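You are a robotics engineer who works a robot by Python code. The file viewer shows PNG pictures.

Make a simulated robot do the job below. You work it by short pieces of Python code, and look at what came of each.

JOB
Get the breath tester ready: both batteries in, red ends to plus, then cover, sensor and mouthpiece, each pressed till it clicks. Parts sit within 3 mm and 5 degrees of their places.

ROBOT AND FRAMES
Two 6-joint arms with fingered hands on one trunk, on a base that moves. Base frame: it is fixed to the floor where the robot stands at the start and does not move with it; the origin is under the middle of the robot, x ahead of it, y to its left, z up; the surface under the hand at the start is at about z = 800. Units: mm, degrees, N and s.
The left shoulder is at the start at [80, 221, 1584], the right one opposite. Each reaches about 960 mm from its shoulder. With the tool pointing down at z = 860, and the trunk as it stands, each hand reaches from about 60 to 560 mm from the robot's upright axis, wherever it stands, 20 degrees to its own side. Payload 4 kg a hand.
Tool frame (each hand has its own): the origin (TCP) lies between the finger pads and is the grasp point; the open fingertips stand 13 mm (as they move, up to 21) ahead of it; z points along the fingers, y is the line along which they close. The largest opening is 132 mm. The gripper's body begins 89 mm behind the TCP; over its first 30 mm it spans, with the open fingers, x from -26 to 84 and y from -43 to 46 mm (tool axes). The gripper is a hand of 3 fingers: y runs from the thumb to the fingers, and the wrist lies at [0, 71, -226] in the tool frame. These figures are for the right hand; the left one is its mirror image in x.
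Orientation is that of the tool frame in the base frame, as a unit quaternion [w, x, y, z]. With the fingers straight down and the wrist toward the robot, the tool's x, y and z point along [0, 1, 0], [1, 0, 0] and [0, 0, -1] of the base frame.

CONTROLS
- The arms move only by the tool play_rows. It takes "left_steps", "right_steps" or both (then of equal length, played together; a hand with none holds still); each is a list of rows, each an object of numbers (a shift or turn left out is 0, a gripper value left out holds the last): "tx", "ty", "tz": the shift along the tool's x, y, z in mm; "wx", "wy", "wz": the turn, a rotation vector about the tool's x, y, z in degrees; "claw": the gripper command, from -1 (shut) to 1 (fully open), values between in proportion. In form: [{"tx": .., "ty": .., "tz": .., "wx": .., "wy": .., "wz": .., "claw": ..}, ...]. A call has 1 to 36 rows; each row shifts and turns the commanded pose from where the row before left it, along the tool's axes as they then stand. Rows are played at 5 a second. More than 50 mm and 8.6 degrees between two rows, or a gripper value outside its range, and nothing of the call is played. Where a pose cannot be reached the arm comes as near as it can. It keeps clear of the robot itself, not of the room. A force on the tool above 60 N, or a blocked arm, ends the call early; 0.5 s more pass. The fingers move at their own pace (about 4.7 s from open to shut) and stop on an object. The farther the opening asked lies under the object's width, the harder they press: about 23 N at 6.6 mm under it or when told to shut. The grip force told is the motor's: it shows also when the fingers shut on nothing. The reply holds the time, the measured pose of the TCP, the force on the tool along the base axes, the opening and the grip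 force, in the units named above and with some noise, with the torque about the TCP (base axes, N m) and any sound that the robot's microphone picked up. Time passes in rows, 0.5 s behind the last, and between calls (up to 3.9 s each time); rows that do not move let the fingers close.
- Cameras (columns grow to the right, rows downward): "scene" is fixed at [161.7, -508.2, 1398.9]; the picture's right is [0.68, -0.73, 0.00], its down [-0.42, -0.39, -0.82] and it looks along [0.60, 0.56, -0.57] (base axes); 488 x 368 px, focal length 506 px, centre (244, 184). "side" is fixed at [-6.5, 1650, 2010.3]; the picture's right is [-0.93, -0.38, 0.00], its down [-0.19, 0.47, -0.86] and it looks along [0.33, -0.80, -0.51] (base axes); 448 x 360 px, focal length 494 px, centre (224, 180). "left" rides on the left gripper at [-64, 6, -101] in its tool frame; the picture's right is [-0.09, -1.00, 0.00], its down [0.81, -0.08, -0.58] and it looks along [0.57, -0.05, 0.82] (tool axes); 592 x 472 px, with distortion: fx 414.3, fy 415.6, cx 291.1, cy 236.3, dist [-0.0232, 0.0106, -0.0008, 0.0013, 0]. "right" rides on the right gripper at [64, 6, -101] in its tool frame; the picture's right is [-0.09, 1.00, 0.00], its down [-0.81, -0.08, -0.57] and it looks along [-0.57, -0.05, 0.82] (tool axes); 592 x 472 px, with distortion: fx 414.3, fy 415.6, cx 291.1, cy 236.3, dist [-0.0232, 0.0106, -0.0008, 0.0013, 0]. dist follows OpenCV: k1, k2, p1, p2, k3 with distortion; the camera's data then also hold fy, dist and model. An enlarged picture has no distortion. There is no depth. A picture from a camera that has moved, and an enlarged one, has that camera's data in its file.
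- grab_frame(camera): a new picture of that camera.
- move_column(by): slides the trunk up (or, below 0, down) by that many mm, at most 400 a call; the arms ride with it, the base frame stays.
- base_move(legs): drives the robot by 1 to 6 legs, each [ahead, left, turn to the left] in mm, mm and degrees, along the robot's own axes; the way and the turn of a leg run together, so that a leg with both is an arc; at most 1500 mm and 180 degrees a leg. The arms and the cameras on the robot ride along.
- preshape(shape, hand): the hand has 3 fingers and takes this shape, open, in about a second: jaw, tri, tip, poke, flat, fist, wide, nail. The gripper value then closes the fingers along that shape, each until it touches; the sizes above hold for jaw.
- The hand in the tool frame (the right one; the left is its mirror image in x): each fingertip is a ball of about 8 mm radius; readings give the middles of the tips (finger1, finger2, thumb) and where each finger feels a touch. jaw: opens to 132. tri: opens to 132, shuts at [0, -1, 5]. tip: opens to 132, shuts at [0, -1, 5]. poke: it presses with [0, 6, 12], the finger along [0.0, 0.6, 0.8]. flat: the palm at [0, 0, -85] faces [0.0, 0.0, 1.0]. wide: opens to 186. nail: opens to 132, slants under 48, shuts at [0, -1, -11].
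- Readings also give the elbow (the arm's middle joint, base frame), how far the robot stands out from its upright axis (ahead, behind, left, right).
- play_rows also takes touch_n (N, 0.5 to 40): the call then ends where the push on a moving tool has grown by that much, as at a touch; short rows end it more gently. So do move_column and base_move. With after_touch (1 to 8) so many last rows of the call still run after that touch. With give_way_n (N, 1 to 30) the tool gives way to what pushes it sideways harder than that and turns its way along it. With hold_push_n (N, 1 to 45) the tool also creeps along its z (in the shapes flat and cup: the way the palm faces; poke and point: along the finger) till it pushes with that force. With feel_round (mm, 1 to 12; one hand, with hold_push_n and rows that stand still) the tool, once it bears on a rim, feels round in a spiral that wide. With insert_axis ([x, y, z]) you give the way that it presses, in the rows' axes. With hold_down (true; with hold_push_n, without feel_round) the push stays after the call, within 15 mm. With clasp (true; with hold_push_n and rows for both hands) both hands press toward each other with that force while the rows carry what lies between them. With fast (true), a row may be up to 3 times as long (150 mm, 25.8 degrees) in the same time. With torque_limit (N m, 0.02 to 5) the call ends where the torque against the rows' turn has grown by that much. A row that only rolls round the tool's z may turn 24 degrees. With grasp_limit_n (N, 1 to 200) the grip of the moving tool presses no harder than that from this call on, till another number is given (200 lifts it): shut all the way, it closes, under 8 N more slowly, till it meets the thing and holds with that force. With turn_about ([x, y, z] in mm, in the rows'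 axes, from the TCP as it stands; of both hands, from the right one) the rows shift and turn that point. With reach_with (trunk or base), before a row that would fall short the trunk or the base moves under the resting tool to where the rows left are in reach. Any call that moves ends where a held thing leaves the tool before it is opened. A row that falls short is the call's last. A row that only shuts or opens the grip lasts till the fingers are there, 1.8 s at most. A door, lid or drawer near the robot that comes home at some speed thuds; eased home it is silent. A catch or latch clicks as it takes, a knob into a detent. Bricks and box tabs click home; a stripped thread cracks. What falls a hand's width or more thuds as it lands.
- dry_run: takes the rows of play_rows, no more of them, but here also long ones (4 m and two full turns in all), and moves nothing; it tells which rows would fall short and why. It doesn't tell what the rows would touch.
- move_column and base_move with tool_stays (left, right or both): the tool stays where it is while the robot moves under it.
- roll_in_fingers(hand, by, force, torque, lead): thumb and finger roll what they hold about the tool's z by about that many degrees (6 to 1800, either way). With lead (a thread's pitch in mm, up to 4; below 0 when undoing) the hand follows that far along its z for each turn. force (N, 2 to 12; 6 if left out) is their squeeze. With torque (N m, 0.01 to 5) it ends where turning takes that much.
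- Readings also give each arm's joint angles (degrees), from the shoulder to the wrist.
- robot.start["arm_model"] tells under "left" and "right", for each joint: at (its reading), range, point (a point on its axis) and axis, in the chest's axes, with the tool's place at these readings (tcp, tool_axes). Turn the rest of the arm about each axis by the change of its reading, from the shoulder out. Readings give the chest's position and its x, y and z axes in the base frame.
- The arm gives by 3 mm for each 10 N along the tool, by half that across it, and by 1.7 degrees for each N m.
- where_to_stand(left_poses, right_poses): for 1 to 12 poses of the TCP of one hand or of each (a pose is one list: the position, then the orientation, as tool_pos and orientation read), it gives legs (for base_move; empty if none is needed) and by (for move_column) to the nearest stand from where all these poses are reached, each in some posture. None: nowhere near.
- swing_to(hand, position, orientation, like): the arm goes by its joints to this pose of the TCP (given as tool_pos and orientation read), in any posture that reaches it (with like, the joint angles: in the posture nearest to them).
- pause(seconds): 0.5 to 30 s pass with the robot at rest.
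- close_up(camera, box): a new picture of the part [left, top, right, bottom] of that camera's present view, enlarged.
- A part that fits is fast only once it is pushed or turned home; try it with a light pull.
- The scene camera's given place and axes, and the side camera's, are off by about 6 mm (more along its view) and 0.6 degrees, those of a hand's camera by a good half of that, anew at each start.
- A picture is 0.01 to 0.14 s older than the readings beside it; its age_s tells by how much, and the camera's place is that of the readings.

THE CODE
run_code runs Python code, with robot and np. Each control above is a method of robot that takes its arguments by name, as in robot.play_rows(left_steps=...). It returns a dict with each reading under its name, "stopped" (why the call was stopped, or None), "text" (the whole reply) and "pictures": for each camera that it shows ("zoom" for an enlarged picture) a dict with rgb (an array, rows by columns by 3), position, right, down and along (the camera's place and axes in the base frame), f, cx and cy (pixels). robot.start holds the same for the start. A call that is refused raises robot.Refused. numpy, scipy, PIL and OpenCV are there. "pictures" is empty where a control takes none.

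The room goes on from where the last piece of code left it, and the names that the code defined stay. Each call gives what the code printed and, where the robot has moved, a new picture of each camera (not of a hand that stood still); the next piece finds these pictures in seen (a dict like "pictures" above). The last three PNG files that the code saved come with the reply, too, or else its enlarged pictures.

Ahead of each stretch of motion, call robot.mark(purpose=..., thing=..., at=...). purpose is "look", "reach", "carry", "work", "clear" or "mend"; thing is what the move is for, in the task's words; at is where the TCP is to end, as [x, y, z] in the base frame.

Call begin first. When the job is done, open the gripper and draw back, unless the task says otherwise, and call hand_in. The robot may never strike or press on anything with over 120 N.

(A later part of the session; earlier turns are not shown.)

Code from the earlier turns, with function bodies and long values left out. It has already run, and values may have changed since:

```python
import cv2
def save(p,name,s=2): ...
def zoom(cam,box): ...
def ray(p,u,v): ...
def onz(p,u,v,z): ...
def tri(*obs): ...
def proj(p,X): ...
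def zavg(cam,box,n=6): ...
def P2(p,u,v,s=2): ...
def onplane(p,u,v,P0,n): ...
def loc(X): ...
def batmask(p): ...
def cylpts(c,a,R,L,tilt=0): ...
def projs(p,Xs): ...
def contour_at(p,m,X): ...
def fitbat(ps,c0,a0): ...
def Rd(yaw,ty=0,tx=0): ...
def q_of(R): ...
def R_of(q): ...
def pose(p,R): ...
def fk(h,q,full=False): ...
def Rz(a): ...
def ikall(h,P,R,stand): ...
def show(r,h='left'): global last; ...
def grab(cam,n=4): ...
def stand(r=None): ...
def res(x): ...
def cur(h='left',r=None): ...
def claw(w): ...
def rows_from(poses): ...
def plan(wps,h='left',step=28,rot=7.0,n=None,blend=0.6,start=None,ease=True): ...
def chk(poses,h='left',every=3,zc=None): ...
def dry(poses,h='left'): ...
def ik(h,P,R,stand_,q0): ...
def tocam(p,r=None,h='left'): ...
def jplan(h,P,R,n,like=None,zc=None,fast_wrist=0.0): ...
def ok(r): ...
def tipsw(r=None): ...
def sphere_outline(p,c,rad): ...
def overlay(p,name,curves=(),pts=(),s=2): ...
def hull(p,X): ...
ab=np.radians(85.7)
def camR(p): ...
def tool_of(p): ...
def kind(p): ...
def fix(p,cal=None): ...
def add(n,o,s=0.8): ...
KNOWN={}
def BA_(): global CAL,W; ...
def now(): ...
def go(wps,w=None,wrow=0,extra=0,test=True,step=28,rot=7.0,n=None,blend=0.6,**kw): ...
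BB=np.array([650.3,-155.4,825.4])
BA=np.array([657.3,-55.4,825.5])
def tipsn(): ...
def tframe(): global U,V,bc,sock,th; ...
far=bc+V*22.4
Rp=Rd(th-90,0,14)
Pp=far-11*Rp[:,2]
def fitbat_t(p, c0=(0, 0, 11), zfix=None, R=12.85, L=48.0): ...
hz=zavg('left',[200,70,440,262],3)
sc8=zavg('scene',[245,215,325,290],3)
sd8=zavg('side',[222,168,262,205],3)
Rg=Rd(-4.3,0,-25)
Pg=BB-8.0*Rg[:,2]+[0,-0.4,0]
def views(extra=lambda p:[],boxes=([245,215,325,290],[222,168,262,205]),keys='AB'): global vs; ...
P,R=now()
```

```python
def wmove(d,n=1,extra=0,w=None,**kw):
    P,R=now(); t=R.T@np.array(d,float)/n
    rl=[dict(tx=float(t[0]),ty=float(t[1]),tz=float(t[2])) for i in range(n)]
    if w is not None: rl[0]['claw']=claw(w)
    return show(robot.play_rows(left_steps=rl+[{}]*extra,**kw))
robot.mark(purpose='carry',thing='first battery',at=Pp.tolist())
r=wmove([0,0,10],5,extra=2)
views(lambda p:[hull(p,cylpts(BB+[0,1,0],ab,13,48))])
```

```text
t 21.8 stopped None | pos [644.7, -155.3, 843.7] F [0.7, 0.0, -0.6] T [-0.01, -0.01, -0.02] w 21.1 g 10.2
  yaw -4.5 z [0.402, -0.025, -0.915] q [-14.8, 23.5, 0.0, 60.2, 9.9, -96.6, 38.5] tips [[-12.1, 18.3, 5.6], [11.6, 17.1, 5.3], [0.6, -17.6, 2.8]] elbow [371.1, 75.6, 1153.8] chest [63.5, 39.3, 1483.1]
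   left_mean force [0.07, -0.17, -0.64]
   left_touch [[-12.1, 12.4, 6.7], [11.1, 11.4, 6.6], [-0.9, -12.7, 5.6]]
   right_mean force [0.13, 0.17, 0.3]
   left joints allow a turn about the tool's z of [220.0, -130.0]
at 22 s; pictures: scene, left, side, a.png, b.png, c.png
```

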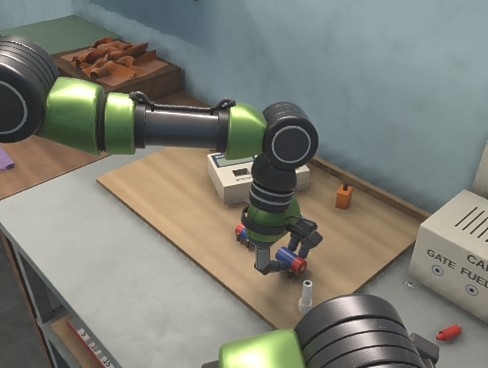

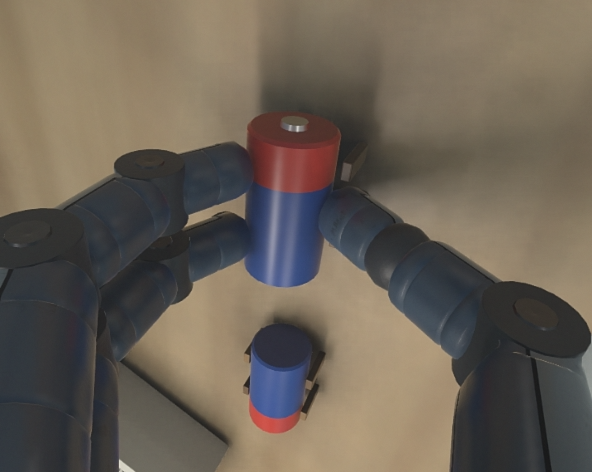

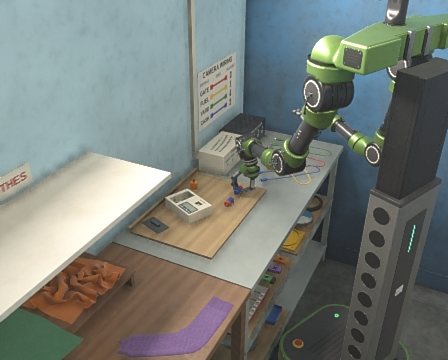

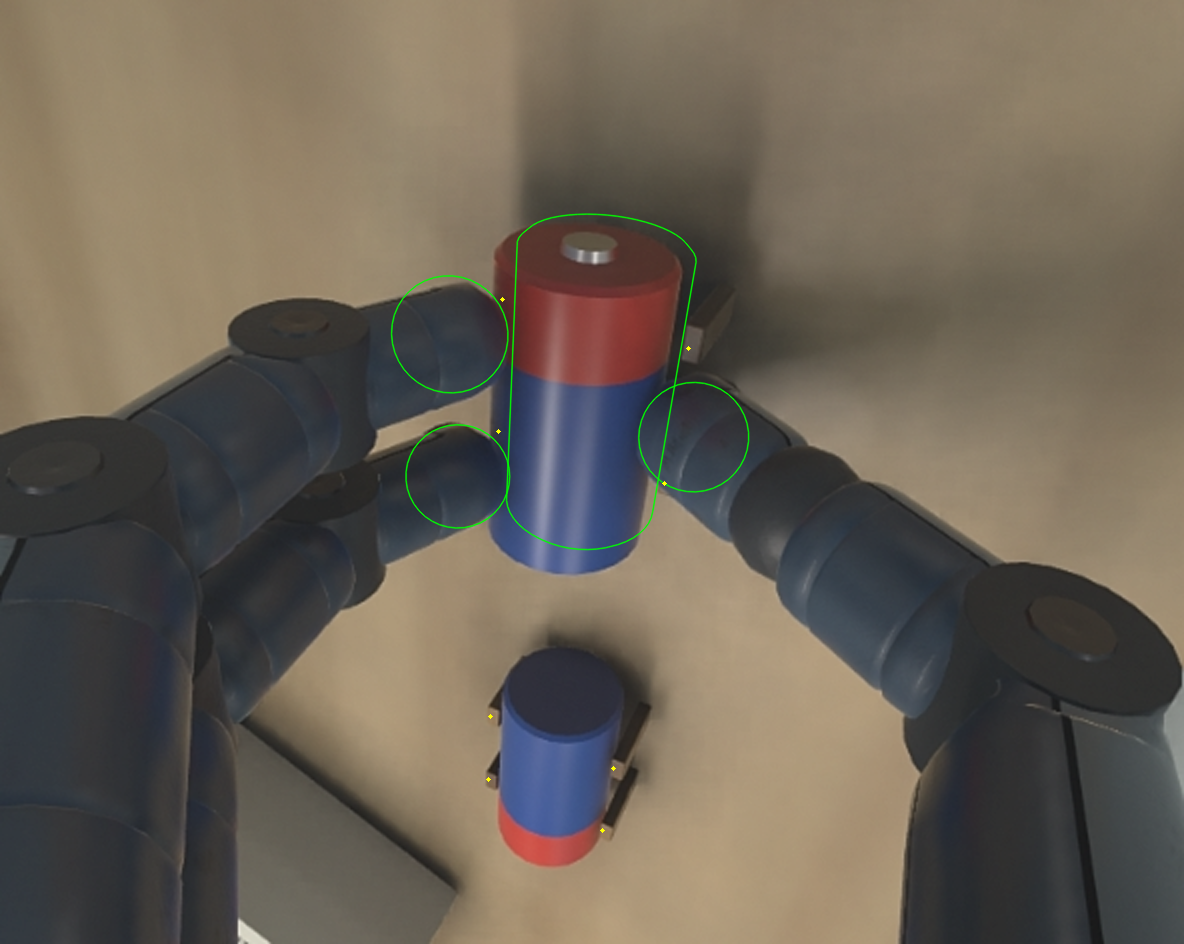

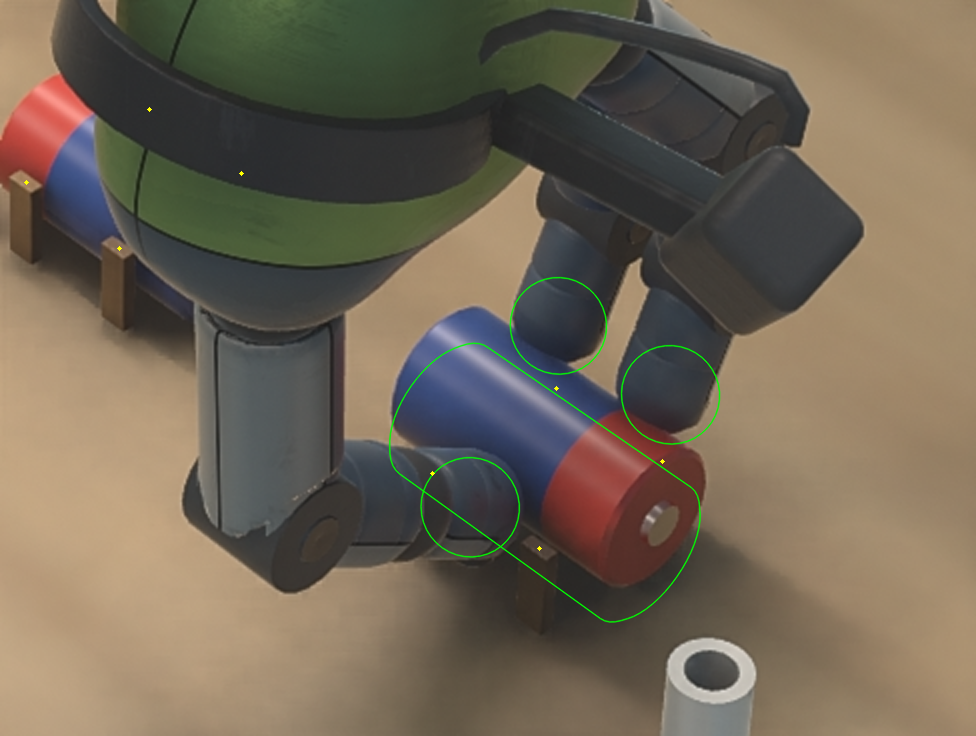

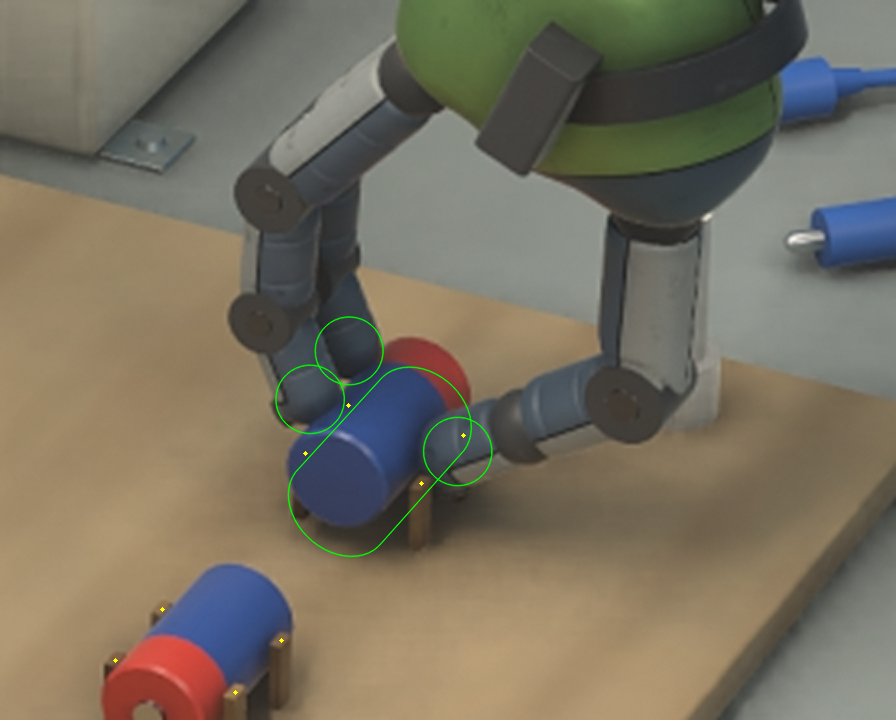

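```python
def nub(p):
    g=p['rgb'].astype(float); m=batmask(p); 
    n,lab,st,ce=cv2.connectedComponentsWithStats((((g[...,0]-g[...,1])>40)&((g[...,0]-g[...,2])>30)&(g[...,1]<0.62*g[...,0])).astype(np.uint8))
    i=1+np.argmax(st[1:,4]); return st[i].tolist(),ce[i].round(2).tolist()
za=zoom('left',[230,100,360,204]); print(nub(za))
P,R=now(); Pp=far-10.3*Rp[:,2]
wps=[(P+[0,0,30],R),([715,-90,893],Rd(-55,0,-17)),([790,-15,912],Rd(-98,0,0)),(Pp+[0,0,66],Rp)]
pl=plan(wps,start=(P,R)); chk(pl,every=2); print(dry(pl))
r=show(robot.pause(seconds=1.5))
zb_=zoom('left',[230,100,360,204]); print(nub(zb_))
```

```text
([78, 55, 427, 369, 112544], [290.58, 244.77])
0 [ 646. -155.  842.] [-14.  25.   0.  57.  10. -96.  38.] 0.0 [ 374.   70. 1161.]
2 [ 650. -152.  873.] [ -13.   24.    0.   64.    9. -102.   35.] 0.0 [ 371.   76. 1157.]
4 [ 668. -134.  879.] [ -10.   25.    0.   63.    5. -106.   19.] 0.0 [ 384.   80. 1162.]
6 [ 687. -117.  884.] [  -7.   27.    0.   61.   -0. -109.    1.] 0.0 [ 398.   82. 1168.]
8 [705. -99. 890.] [  -4.   30.    0.   58.   -6. -109.  -16.] 0.0 [ 415.   83. 1177.]
10 [725. -80. 896.] [  -2.   33.    0.   53.  -14. -108.  -32.] 0.0 [ 435.   81. 1191.]
12 [747. -58. 901.] [  -1.   38.    0.   46.  -22. -104.  -45.] 0.0 [ 457.   74. 1211.]
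14 [769. -36. 907.] [ -0.  42.   0.  39. -30. -99. -57.] 0.0 [ 476.   69. 1230.]
16 [793. -11. 912.] [  1.  45.   0.  32. -38. -92. -68.] 0.0 [ 492.   66. 1249.]
18 [826.  25. 915.] [  2.  48.   0.  26. -48. -83. -73.] 0.0 [ 504.   68. 1261.]
20 [852.  52. 916.] [  4.  49.   0.  22. -56. -76. -77.] 0.0 [ 510.   73. 1266.]
every row is in reach
t 23.3 stopped None | pos [644.8, -155.6, 843.7] F [0.0, 0.1, -0.7] T [0.0, 0.0, -0.01] w 21.1 g 9.9
  yaw -4.5 z [0.402, -0.025, -0.915] q [-14.8, 23.6, 0.0, 60.2, 9.9, -96.5, 38.5] tips [[-12.1, 18.3, 5.6], [11.6, 17.1, 5.3], [0.6, -17.6, 2.8]] elbow [369.9, 73.8, 1156.0] chest [63.5, 39.3, 1483.1]
   left_mean force [-0.11, 0.15, -0.64]
   left_touch [[-11.6, 12.3, 7.1], [11.1, 11.9, 7.7], [-0.4, -12.0, 5.8]]
   right_mean force [0.18, 0.32, 0.04]
([78, 55, 427, 369, 110076], [289.93, 247.65])
at 23 s; pictures: scene, side, 230_zoom.png, 234_zoom.png
```

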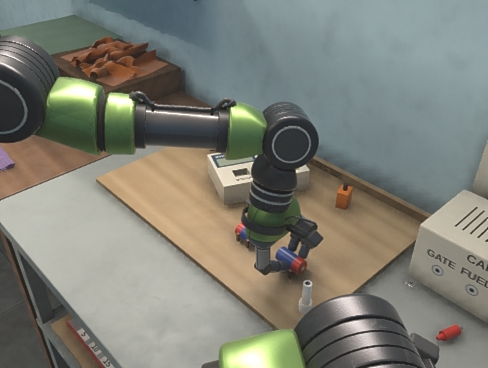

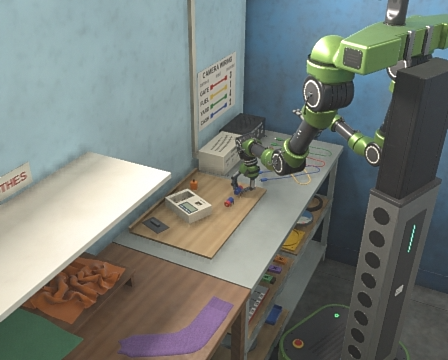

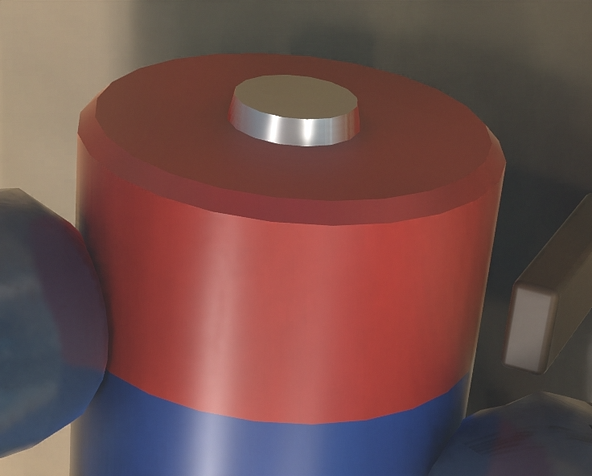

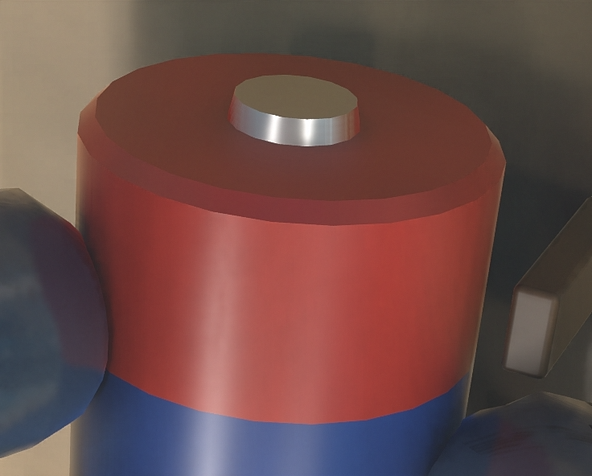

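```python
r=go(wps,step=22,rot=6.5)
if ok(r): r=show(robot.move_column(by=-110,tool_stays='both'))
TB=([245,100,345,200],[160,170,215,225])
views(boxes=TB,keys='bts')
```

```text
t 24.5 stopped stopped in row 4 (left hand): the held thing left the tool; the commanded pose is now the measured one | pos [658.9, -141.6, 875.4] F [-0.4, 0.7, -0.8] T [0.01, 0.0, 0.03] w 4.2 g 0.0
  yaw -14.7 z [0.371, -0.095, -0.924] q [-11.9, 23.0, 0.0, 66.8, 7.6, -105.5, 26.4] tips [[-11.8, 10.1, 4.8], [12.0, 10.7, 4.4], [0.5, -11.8, 3.6]] elbow [372.4, 83.0, 1154.6] chest [63.8, 39.5, 1483.1]
   left joints allow a turn about the tool's z of [200.0, -140.0]
   stopped in row 4 (left hand) the held thing left the tool; the commanded pose is now the measured one
  cam-derived [ 659.7 -142.4  875.6] aim [851.7  52.5 916.3]
at 24 s; pictures: scene, left, side, a.png, b.png, c.png
```

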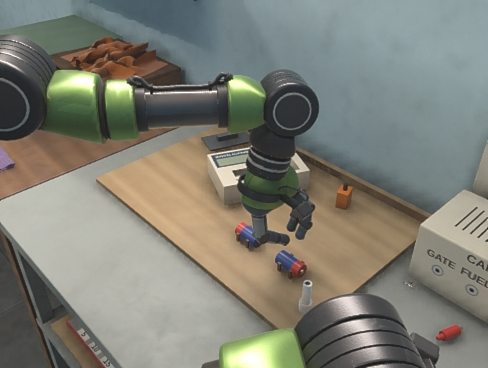

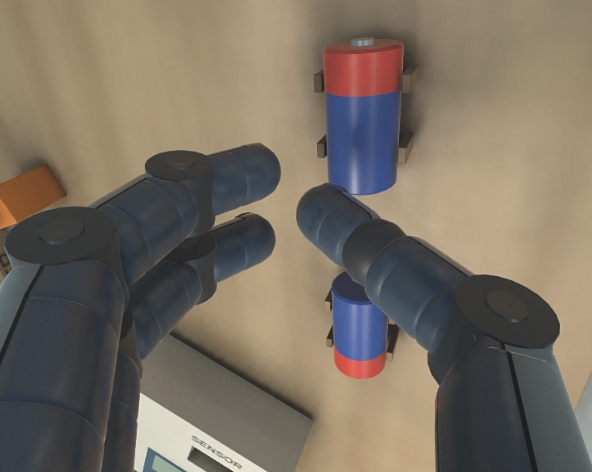

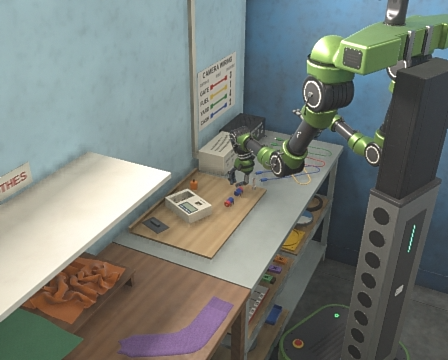

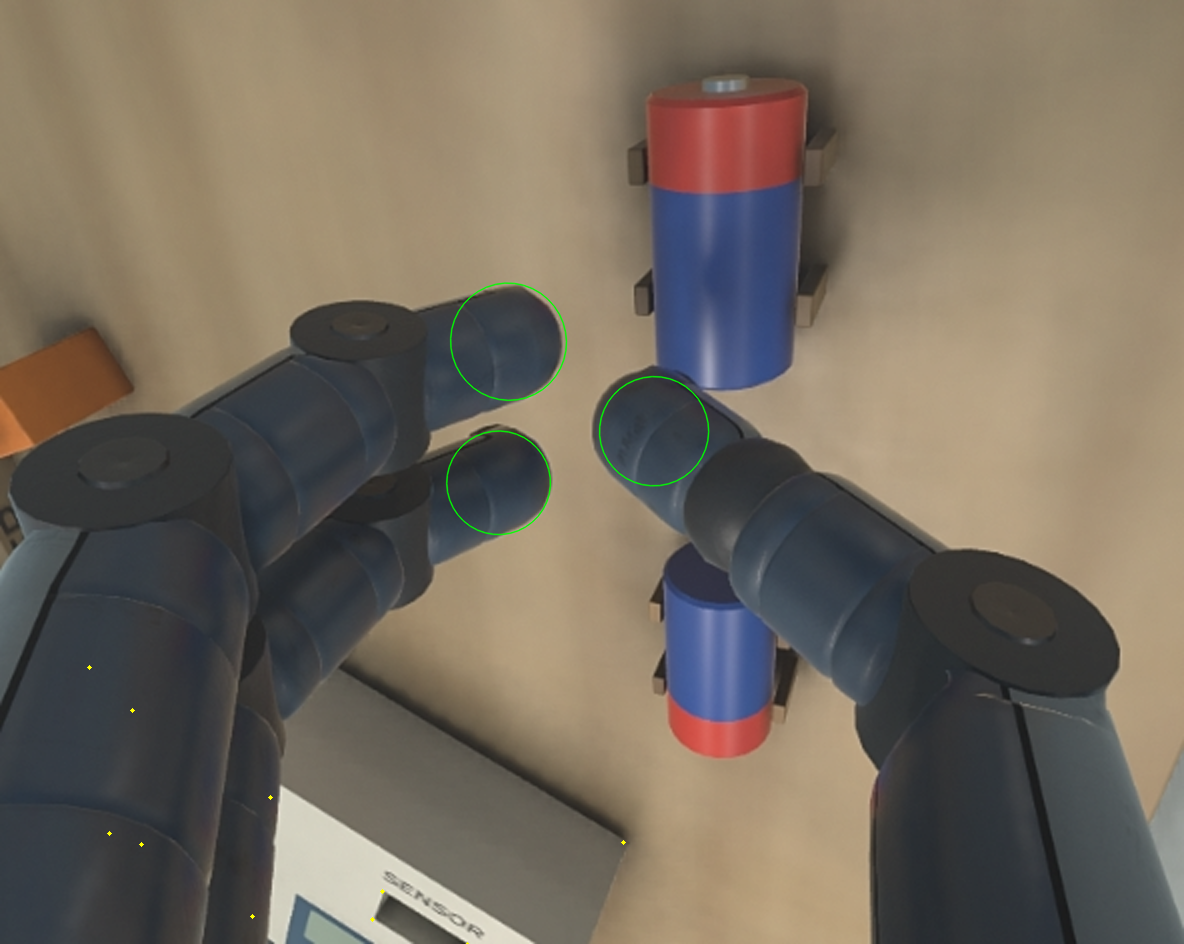

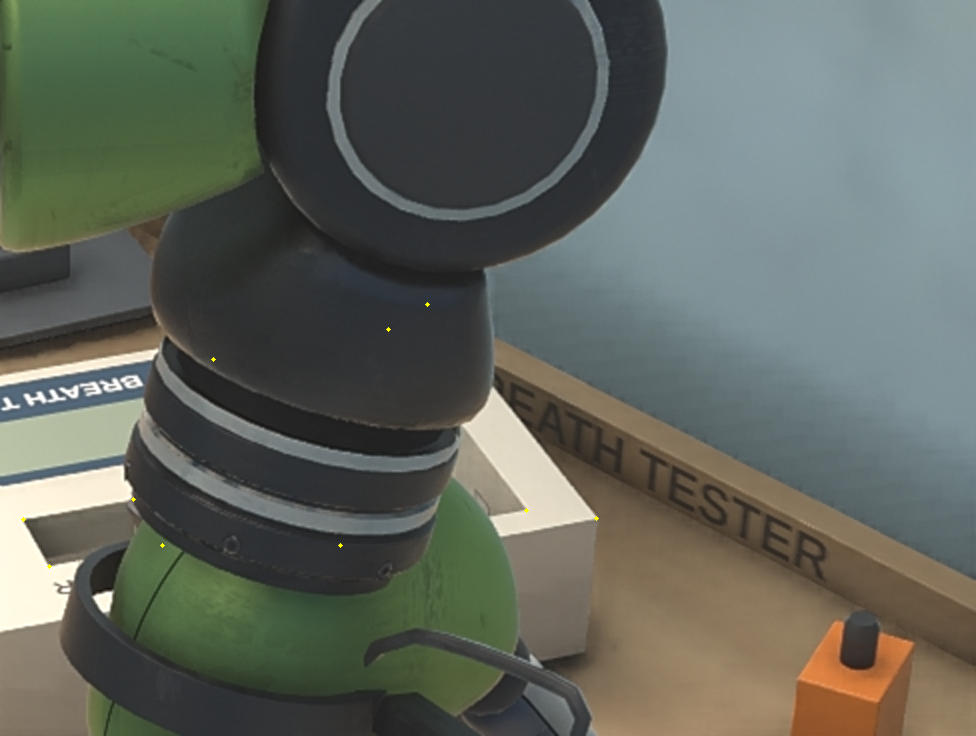

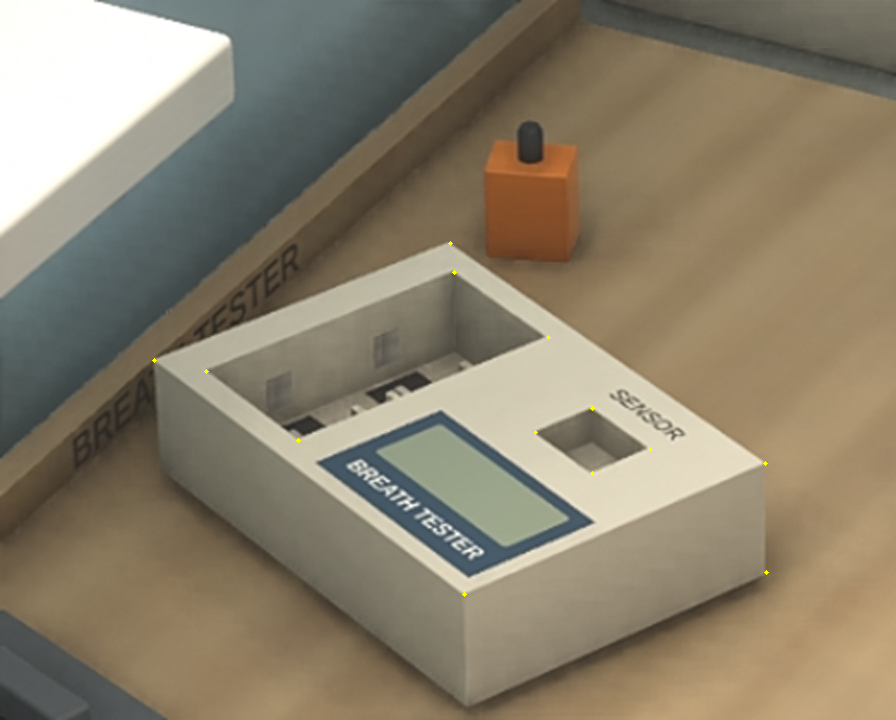

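```python
def bats(cA=None,cB=None,hand=True,sb=[215,205,335,300],db=[215,168,270,215]):
    ps=[fix(zavg('scene',sb,2)),fix(zavg('side',db,2))]+([fix(grab('left',2))] if hand else [])
    return ps
ps=bats()
fb=fitbat(ps,BB,ab); print('B',fb)
fa=fitbat(ps[:2],BA,ab); print('A',fa)
for p,nm in zip(ps,'ab'): overlay(p,nm+'.png',[hull(p,cylpts(BB+[0,1,0],ab,13,48)),hull(p,cylpts(BA-[0,1,0],ab,13,48))])
a_=np.array([np.cos(ab),np.sin(ab),0]); M=(BA+BB)/2; M[2]=825
Rs=Rd(-4.3,0,-11); Ps=M+[0,0,5.5]-Rs@[0,17,5]
print(Ps,'thumb nail z',(Ps+Rs@[0,-20,14.7])[2])
P,R=now()
pl=plan([(Ps+[0,0,34],Rd(-4.3,0,-17)),(Ps,Rs),(Ps+42*a_,Rs),(Ps-42*a_,Rs)],start=(P,R),blend=0,step=15); chk(pl,every=1); print(dry(pl))
```

```text
B (array([ 649.9, -154.7,  826. ]), np.float64(85.64731047493797), array([12.8, 48.1]), np.float64(0.8025790161777575))
A (array([657.4, -55.5, 826.4]), np.float64(86.07372406356279), array([12.7, 47.4]), np.float64(0.5720189883090979))
[ 636.2 -104.1  832.2] thumb nail z 813.9182834916255
0 [ 660. -142.  876.] [ -11.   24.    0.   64.    8. -104.   26.] 0.0 [ 377.   79. 1159.]
1 [ 656. -136.  874.] [ -11.   24.    0.   65.    8. -105.   27.] 0.0 [ 375.   83. 1156.]
2 [ 648. -124.  871.] [ -10.   23.    0.   66.   10. -106.   30.] 0.0 [ 371.   89. 1152.]
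3 [ 641. -112.  868.] [  -9.   21.    0.   68.   12. -108.   33.] 0.0 [ 367.   96. 1148.]
4 [ 636. -104.  861.] [  -8.   21.    0.   66.   13. -108.   34.] 0.0 [ 369.   98. 1148.]
5 [ 636. -104.  846.] [  -8.   24.    0.   60.   14. -107.   33.] 0.0 [ 380.   92. 1156.]
6 [ 636. -103.  832.] [  -7.   26.    0.   54.   15. -105.   32.] 0.0 [ 393.   86. 1164.]
7 [637. -88. 832.] [  -6.   24.    0.   56.   14. -106.   31.] 0.0 [ 388.   95. 1158.]
8 [638. -74. 832.] [  -4.   23.    0.   59.   14. -107.   29.] 0.0 [ 384.  103. 1154.]
9 [639. -65. 832.] [  -3.   22.    0.   60.   14. -108.   29.] 0.0 [ 381.  108. 1151.]
10 [638. -80. 832.] [  -5.   24.    0.   58.   14. -107.   30.] 0.0 [ 386.  100. 1156.]
11 [637. -95. 832.] [  -6.   25.    0.   55.   15. -106.   31.] 0.0 [ 390.   91. 1161.]
12 [ 636. -109.  832.] [  -8.   27.    0.   53.   15. -104.   32.] 0.0 [ 395.   82. 1166.]
13 [ 635. -124.  832.] [  -9.   28.    0.   50.   16. -103.   33.] 0.0 [ 400.   72. 1173.]
14 [ 634. -139.  832.] [ -10.   30.    0.   46.   16. -101.   34.] 0.0 [ 406.   62. 1180.]
15 [ 633. -146.  832.] [ -11.   32.    0.   45.   16. -100.   34.] 0.0 [ 408.   56. 1185.]
every row is in reach
at 24 s; pictures: scene, side, a.png, b.png
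```

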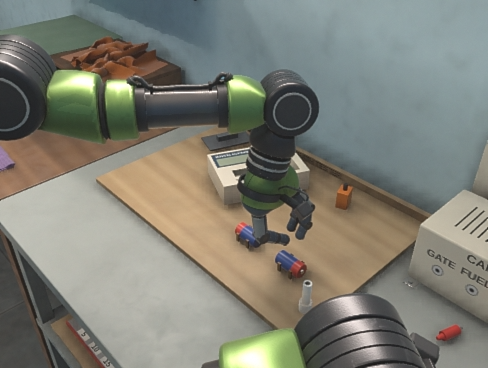

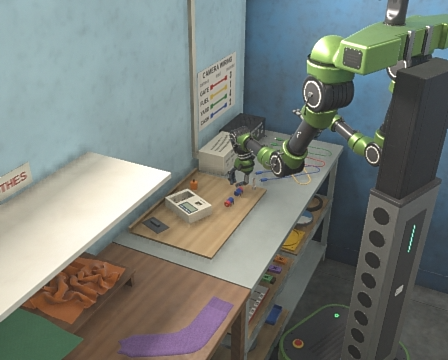

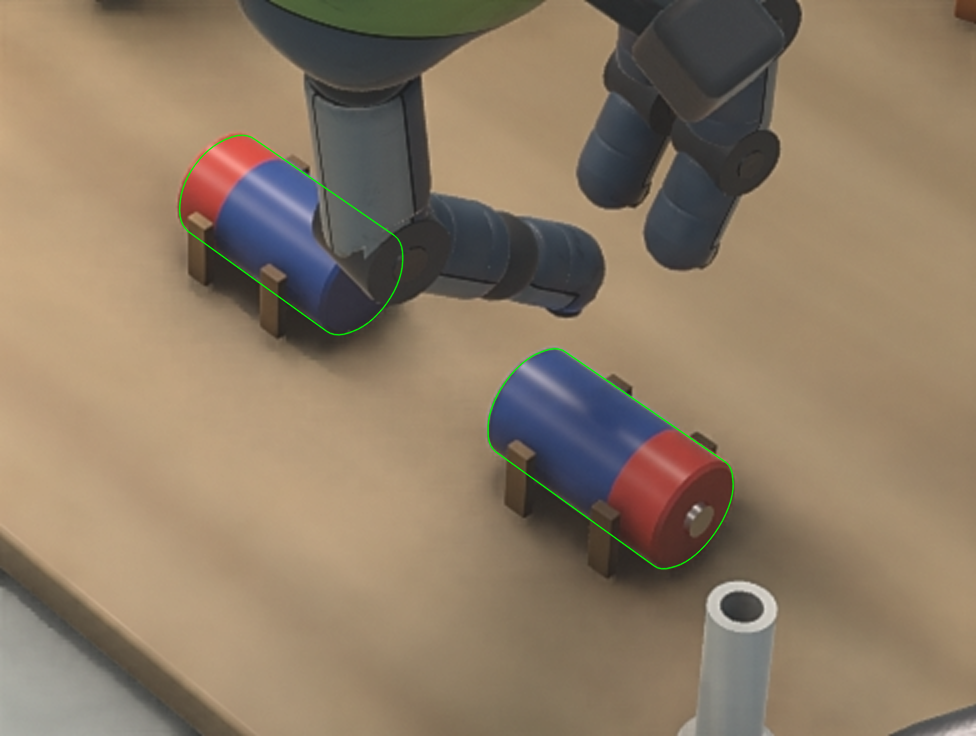

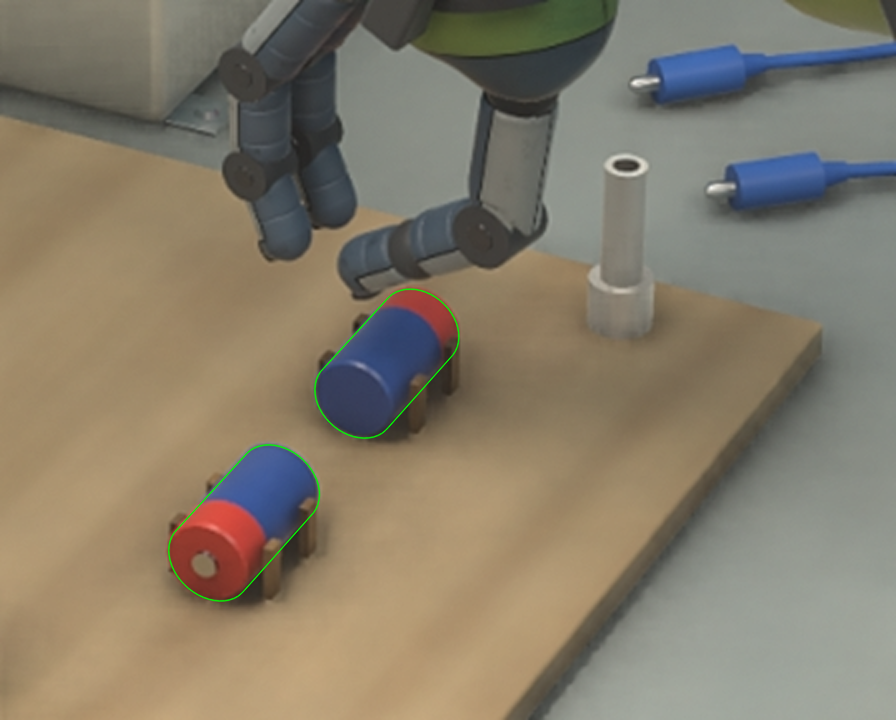

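```python
Rs=Rd(-4.3,0,-9.5); Ps=M+[0,0,5.5]-Rs@[0,17,5]
robot.mark(purpose='mend',thing='batteries',at=(Ps-42*a_).tolist())
r=go([(Ps+[0,0,32],Rd(-4.3,0,-16)),(Ps,Rs)],w=19,step=18,blend=0.4)
if ok(r):
    r=go([(Ps+42*a_,Rs)],step=6,touch_n=4)
views(boxes=([215,195,335,300],[215,168,270,215]))
```

```text
t 26.2 stopped None | pos [635.5, -104.4, 833.4] F [-0.1, 0.1, 0.1] T [0.02, 0.03, -0.02] w 19.4 g 0.0
  yaw -4.4 z [0.167, -0.013, -0.986] q [-7.3, 25.5, 0.0, 55.6, 15.8, -107.0, 32.1] tips [[-11.8, 17.1, 5.5], [11.4, 17.8, 4.9], [0.1, -19.1, 4.2]] elbow [396.5, 88.3, 1157.9] chest [63.9, 39.3, 1483.1]
   left joints allow a turn about the tool's z of [210.0, -140.0]
  cam-derived [ 635.9 -103.7  833.7] aim [ 636.3 -104.1  832.6]
t 28.6 stopped None | pos [637.7, -62.5, 832.1] F [0.0, 0.7, -0.2] T [-0.01, 0.0, -0.04] w 19.4 g 0.1
  yaw -4.4 z [0.166, -0.012, -0.986] q [-3.3, 21.5, 0.0, 61.5, 14.1, -109.9, 28.5] tips [[-11.8, 17.1, 5.5], [11.4, 17.8, 4.9], [0.1, -19.1, 4.2]] elbow [381.5, 110.2, 1146.0] chest [63.6, 39.6, 1483.1]
   left joints allow a turn about the tool's z of [200.0, -140.0]
  cam-derived [638.9 -62.5 832.9] aim [639.4 -62.2 832.6]
at 29 s; pictures: scene, left, side, a.png, b.png, c.png
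```

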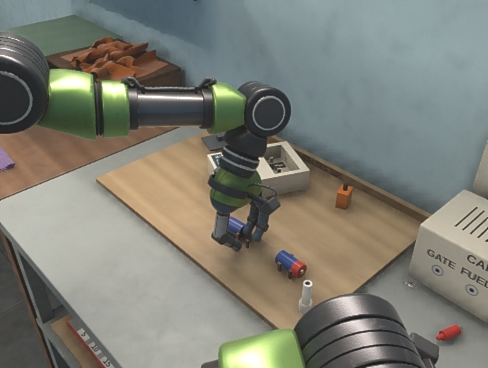

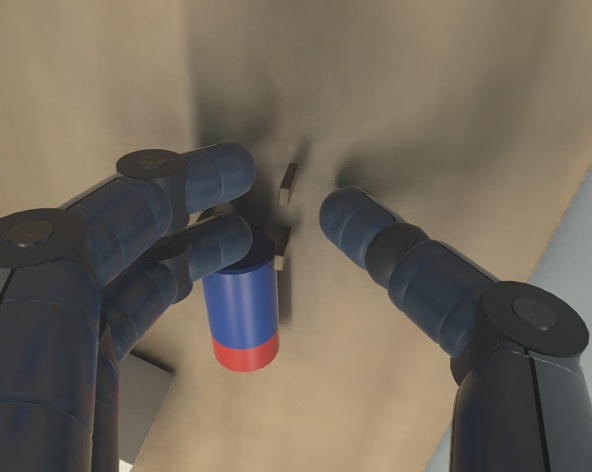

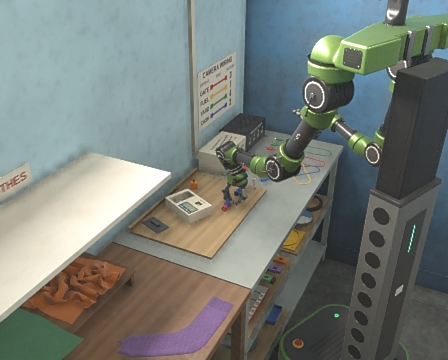

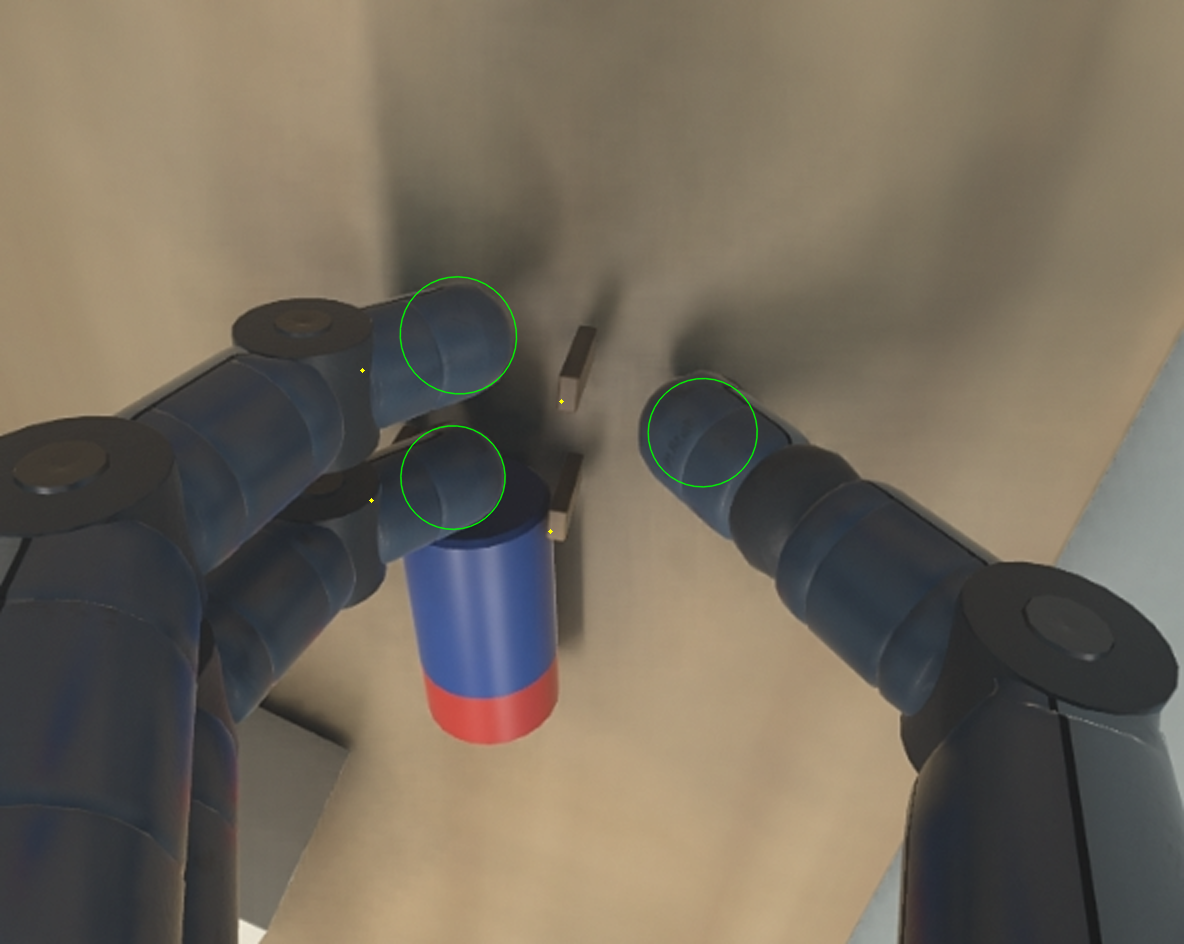

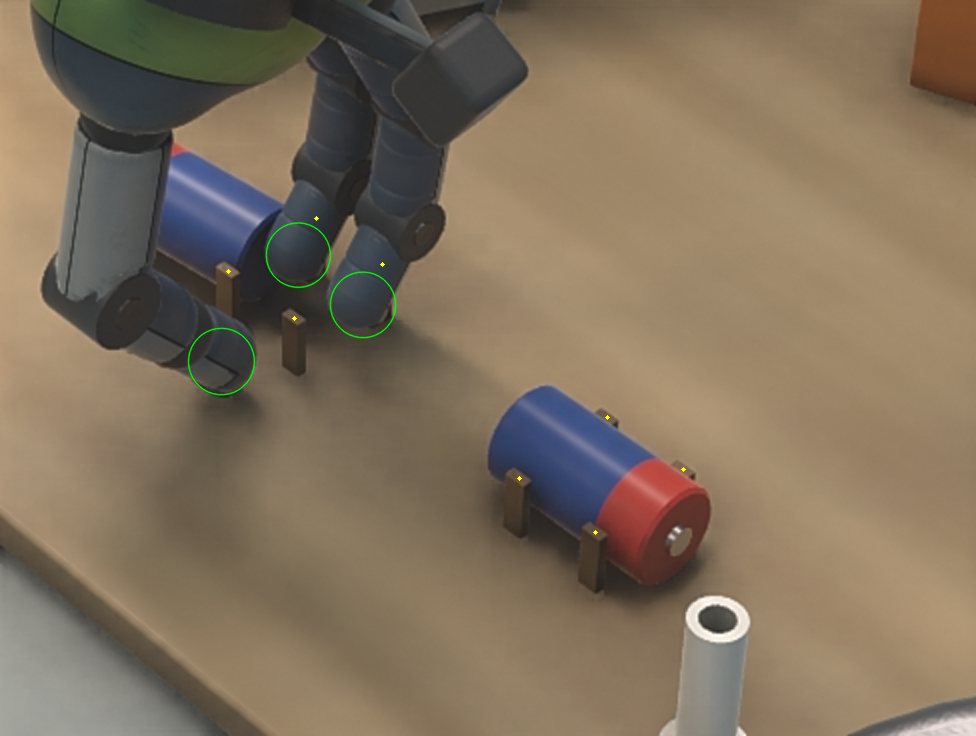

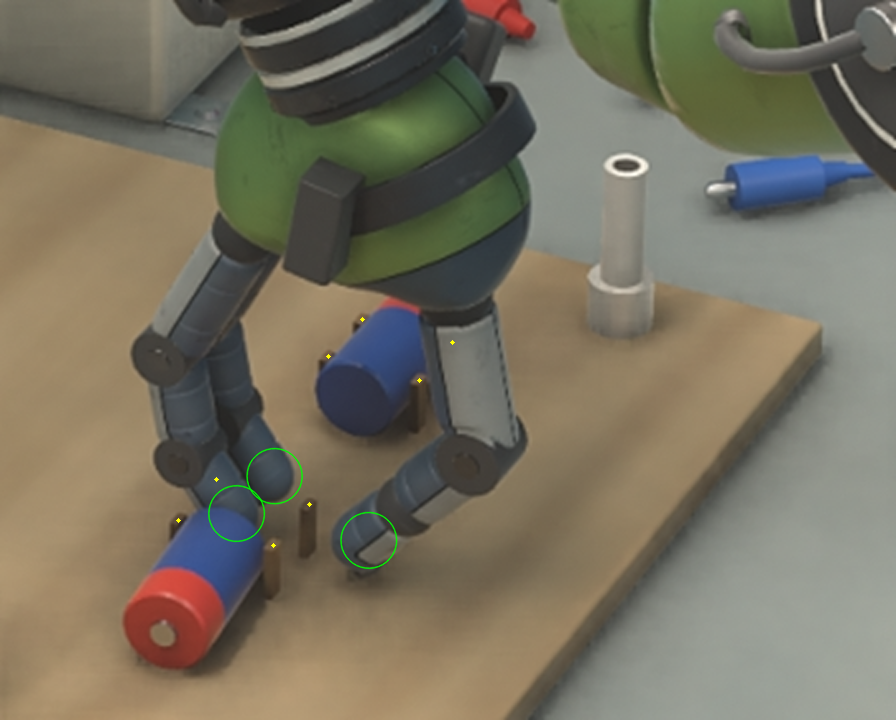

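```python
r=go([(Ps+0*a_,Rs)],step=16)
r=go([(Ps-42.5*a_,Rs)],step=6,touch_n=4)
B2=BB-37*a_; B2[2]=825
Rg=Rd(-4.3,0,-9); Pg=B2-4.8*Rg[:,2]
P,R=now()
wps=[(P+3*a_+[0,0,26],Rd(-4.3,0,-11)),(Pg+[0,0,62],Rd(-4.3,0,-12))]
pl=plan(wps,start=(P,R)); chk(pl,every=1); print(dry(pl))
for zc_ in (1443,1430,1415): chk([(Pg+[0,0,20],Rd(-4.3,0,-12)),(Pg,Rg),(Pg+[0,0,40],Rd(-15,0,-15))],every=1,zc=zc_)
```

```text
t 29.9 stopped None | pos [636.3, -103.3, 832.2] F [-0.1, -0.6, 0.2] T [-0.01, 0.03, 0.0] w 19.4 g 0.0
  yaw -4.4 z [0.167, -0.013, -0.986] q [-7.2, 25.5, 0.0, 55.1, 15.7, -106.6, 31.8] tips [[-11.8, 17.1, 5.5], [11.4, 17.8, 4.9], [0.1, -19.1, 4.2]] elbow [396.6, 86.7, 1157.9] chest [63.7, 39.4, 1483.1]
   left joints allow a turn about the tool's z of [210.0, -140.0]
  cam-derived [ 635.9 -103.8  831.4] aim [ 636.3 -104.1  832.6]
t 32.1 stopped None | pos [635.2, -145.8, 830.6] F [0.4, 0.9, 0.8] T [-0.01, -0.02, -0.01] w 19.8 g 0.1
  yaw -4.4 z [0.166, -0.012, -0.986] q [-10.9, 31.3, 0.0, 45.6, 17.1, -102.0, 34.4] tips [[-11.8, 17.1, 5.5], [11.4, 17.8, 4.9], [0.1, -19.1, 4.2]] elbow [411.8, 56.9, 1183.2] chest [63.7, 39.1, 1483.1]
   left_touch [[-18.9, 19.1, 3.7], None, None]
   left joints allow a turn about the tool's z of [210.0, -130.0]
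  cam-derived [ 634.4 -145.4  830.8] aim [ 633.1 -146.5  832.6]
0 [ 634. -145.  831.] [ -10.   34.    0.   41.   17. -100.   33.] 0.0 [ 418.   51. 1193.]
1 [ 635. -144.  842.] [ -10.   32.    0.   46.   17. -103.   34.] 0.0 [ 410.   57. 1185.]
2 [ 636. -150.  860.] [ -11.   31.    0.   51.   17. -106.   36.] 0.0 [ 404.   59. 1181.]
3 [ 640. -166.  873.] [ -12.   33.    0.   50.   17. -106.   37.] 0.0 [ 410.   49. 1189.]
4 [ 645. -183.  886.] [ -13.   35.    0.   47.   17. -105.   38.] 0.0 [ 417.   37. 1200.]
5 [ 647. -192.  892.] [ -14.   37.    0.   46.   17. -105.   39.] 0.0 [ 420.   30. 1206.]
every row is in reach
0 [ 647. -192.  850.] [ -14.   37.    0.   46.   17. -105.   39.] 0.0 [ 420.   30. 1167.]
1 [ 647. -192.  830.] [ -13.   42.    0.   32.   18. -100.   36.] 0.0 [ 441.   16. 1192.]
2 [ 647. -192.  870.] [ -15.   34.    0.   54.   12. -110.   30.] 0.0 [ 407.   37. 1154.]
0 [ 647. -192.  850.] [ -14.   36.    0.   49.   18. -107.   40.] 0.0 [ 418.   32. 1151.]
1 [ 647. -192.  830.] [ -13.   40.    0.   38.   19. -103.   37.] 0.0 [ 435.   21. 1171.]
2 [ 647. -192.  870.] [ -15.   33.    0.   57.   12. -113.   30.] 0.0 [ 405.   38. 1139.]
0 [ 647. -192.  850.] [ -14.   35.    0.   53.   18. -110.   41.] 0.0 [ 416.   34. 1133.]
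1 [ 647. -192.  830.] [ -13.   39.    0.   43.   19. -107.   38.] 0.0 [ 431.   25. 1149.]
2 [ 647. -192.  870.] [ -15.   33.    0.   60.   13. -115.   31.] 1.2 [ 405.   39. 1123.]
at 32 s; pictures: scene, left, side
```

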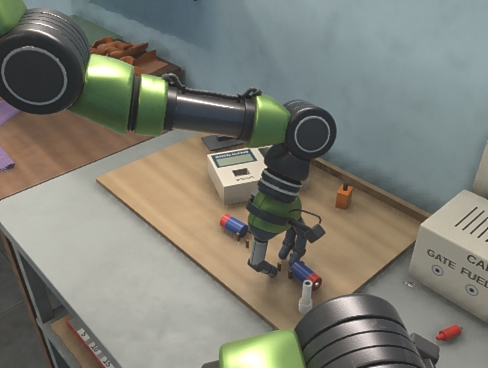

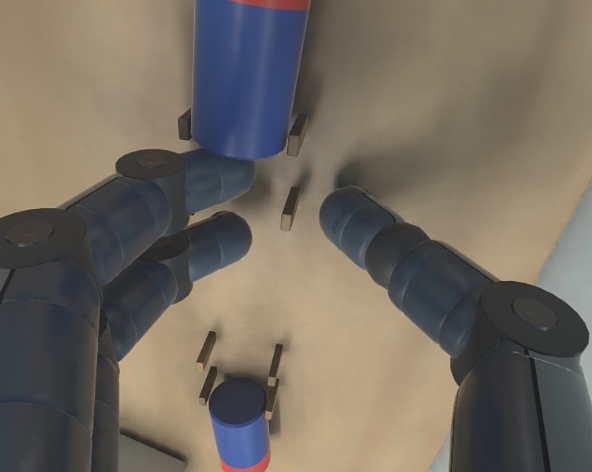

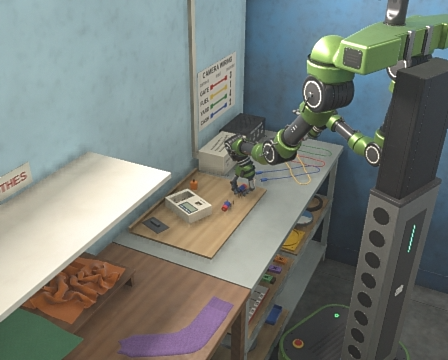

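```python
robot.mark(purpose='reach',thing='first battery',at=Pg.tolist())
wps[-1]=(Pg+[0,0,67],Rd(-4.3,0,-12))
r=go(wps,w=38,wrow=2,step=22)
if ok(r): r=show(robot.move_column(by=-40,tool_stays='right'))
ps=bats(sb=[205,200,335,300])
fb=fitbat(ps[1:],B2,ab); print('B',fb)
A2=BA+37*a_
fa=fitbat(ps[:2],A2,ab); print('A',fa)
print(now()[0])
views(lambda p:[hull(p,cylpts(f[0],np.radians(f[1]),13,48)) for f in(fa,fb)],boxes=([205,200,335,300],[215,168,270,215]))
```

```text
t 33.8 stopped None | pos [646.3, -192.9, 899.4] F [-0.6, -0.6, 0.1] T [0.0, 0.0, -0.03] w 38.1 g 0.1
  yaw -4.0 z [0.21, -0.021, -0.977] q [-14.2, 34.2, 0.0, 52.4, 17.9, -107.9, 40.4] tips [[-12.7, 26.8, 4.8], [12.5, 26.7, 5.0], [-0.5, -28.7, 3.7]] elbow [414.5, 37.7, 1193.5] chest [63.7, 39.0, 1483.1]
   left joints allow a turn about the tool's z of [210.0, -130.0]
  cam-derived [ 647.  -193.3  898.8] aim [ 646.8 -192.2  896.7]
t 35.2 stopped None | pos [646.3, -191.7, 857.5] F [-0.7, 0.1, 0.3] T [0.0, -0.02, 0.01] w 38.1 g 0.0
  yaw -4.0 z [0.21, -0.021, -0.977] q [-14.2, 34.2, 0.0, 52.4, 18.0, -107.9, 40.4] tips [[-12.7, 26.8, 4.8], [12.5, 26.7, 5.0], [-0.5, -28.7, 3.7]] elbow [413.6, 37.5, 1151.2] chest [62.4, 39.0, 1444.0]
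B (array([ 644.6, -190.9,  826.2]), np.float64(81.13273261285529), array([12.6, 47.9]), np.float64(1.4940665118682774))
A (array([657.5, -18.3, 826.1]), np.float64(91.89365576446426), array([12.5, 48.5]), np.float64(0.5357235844259078))
[ 645.9 -193.3  858.1]
at 35 s; pictures: scene, left, side, a.png, b.png, c.png
```

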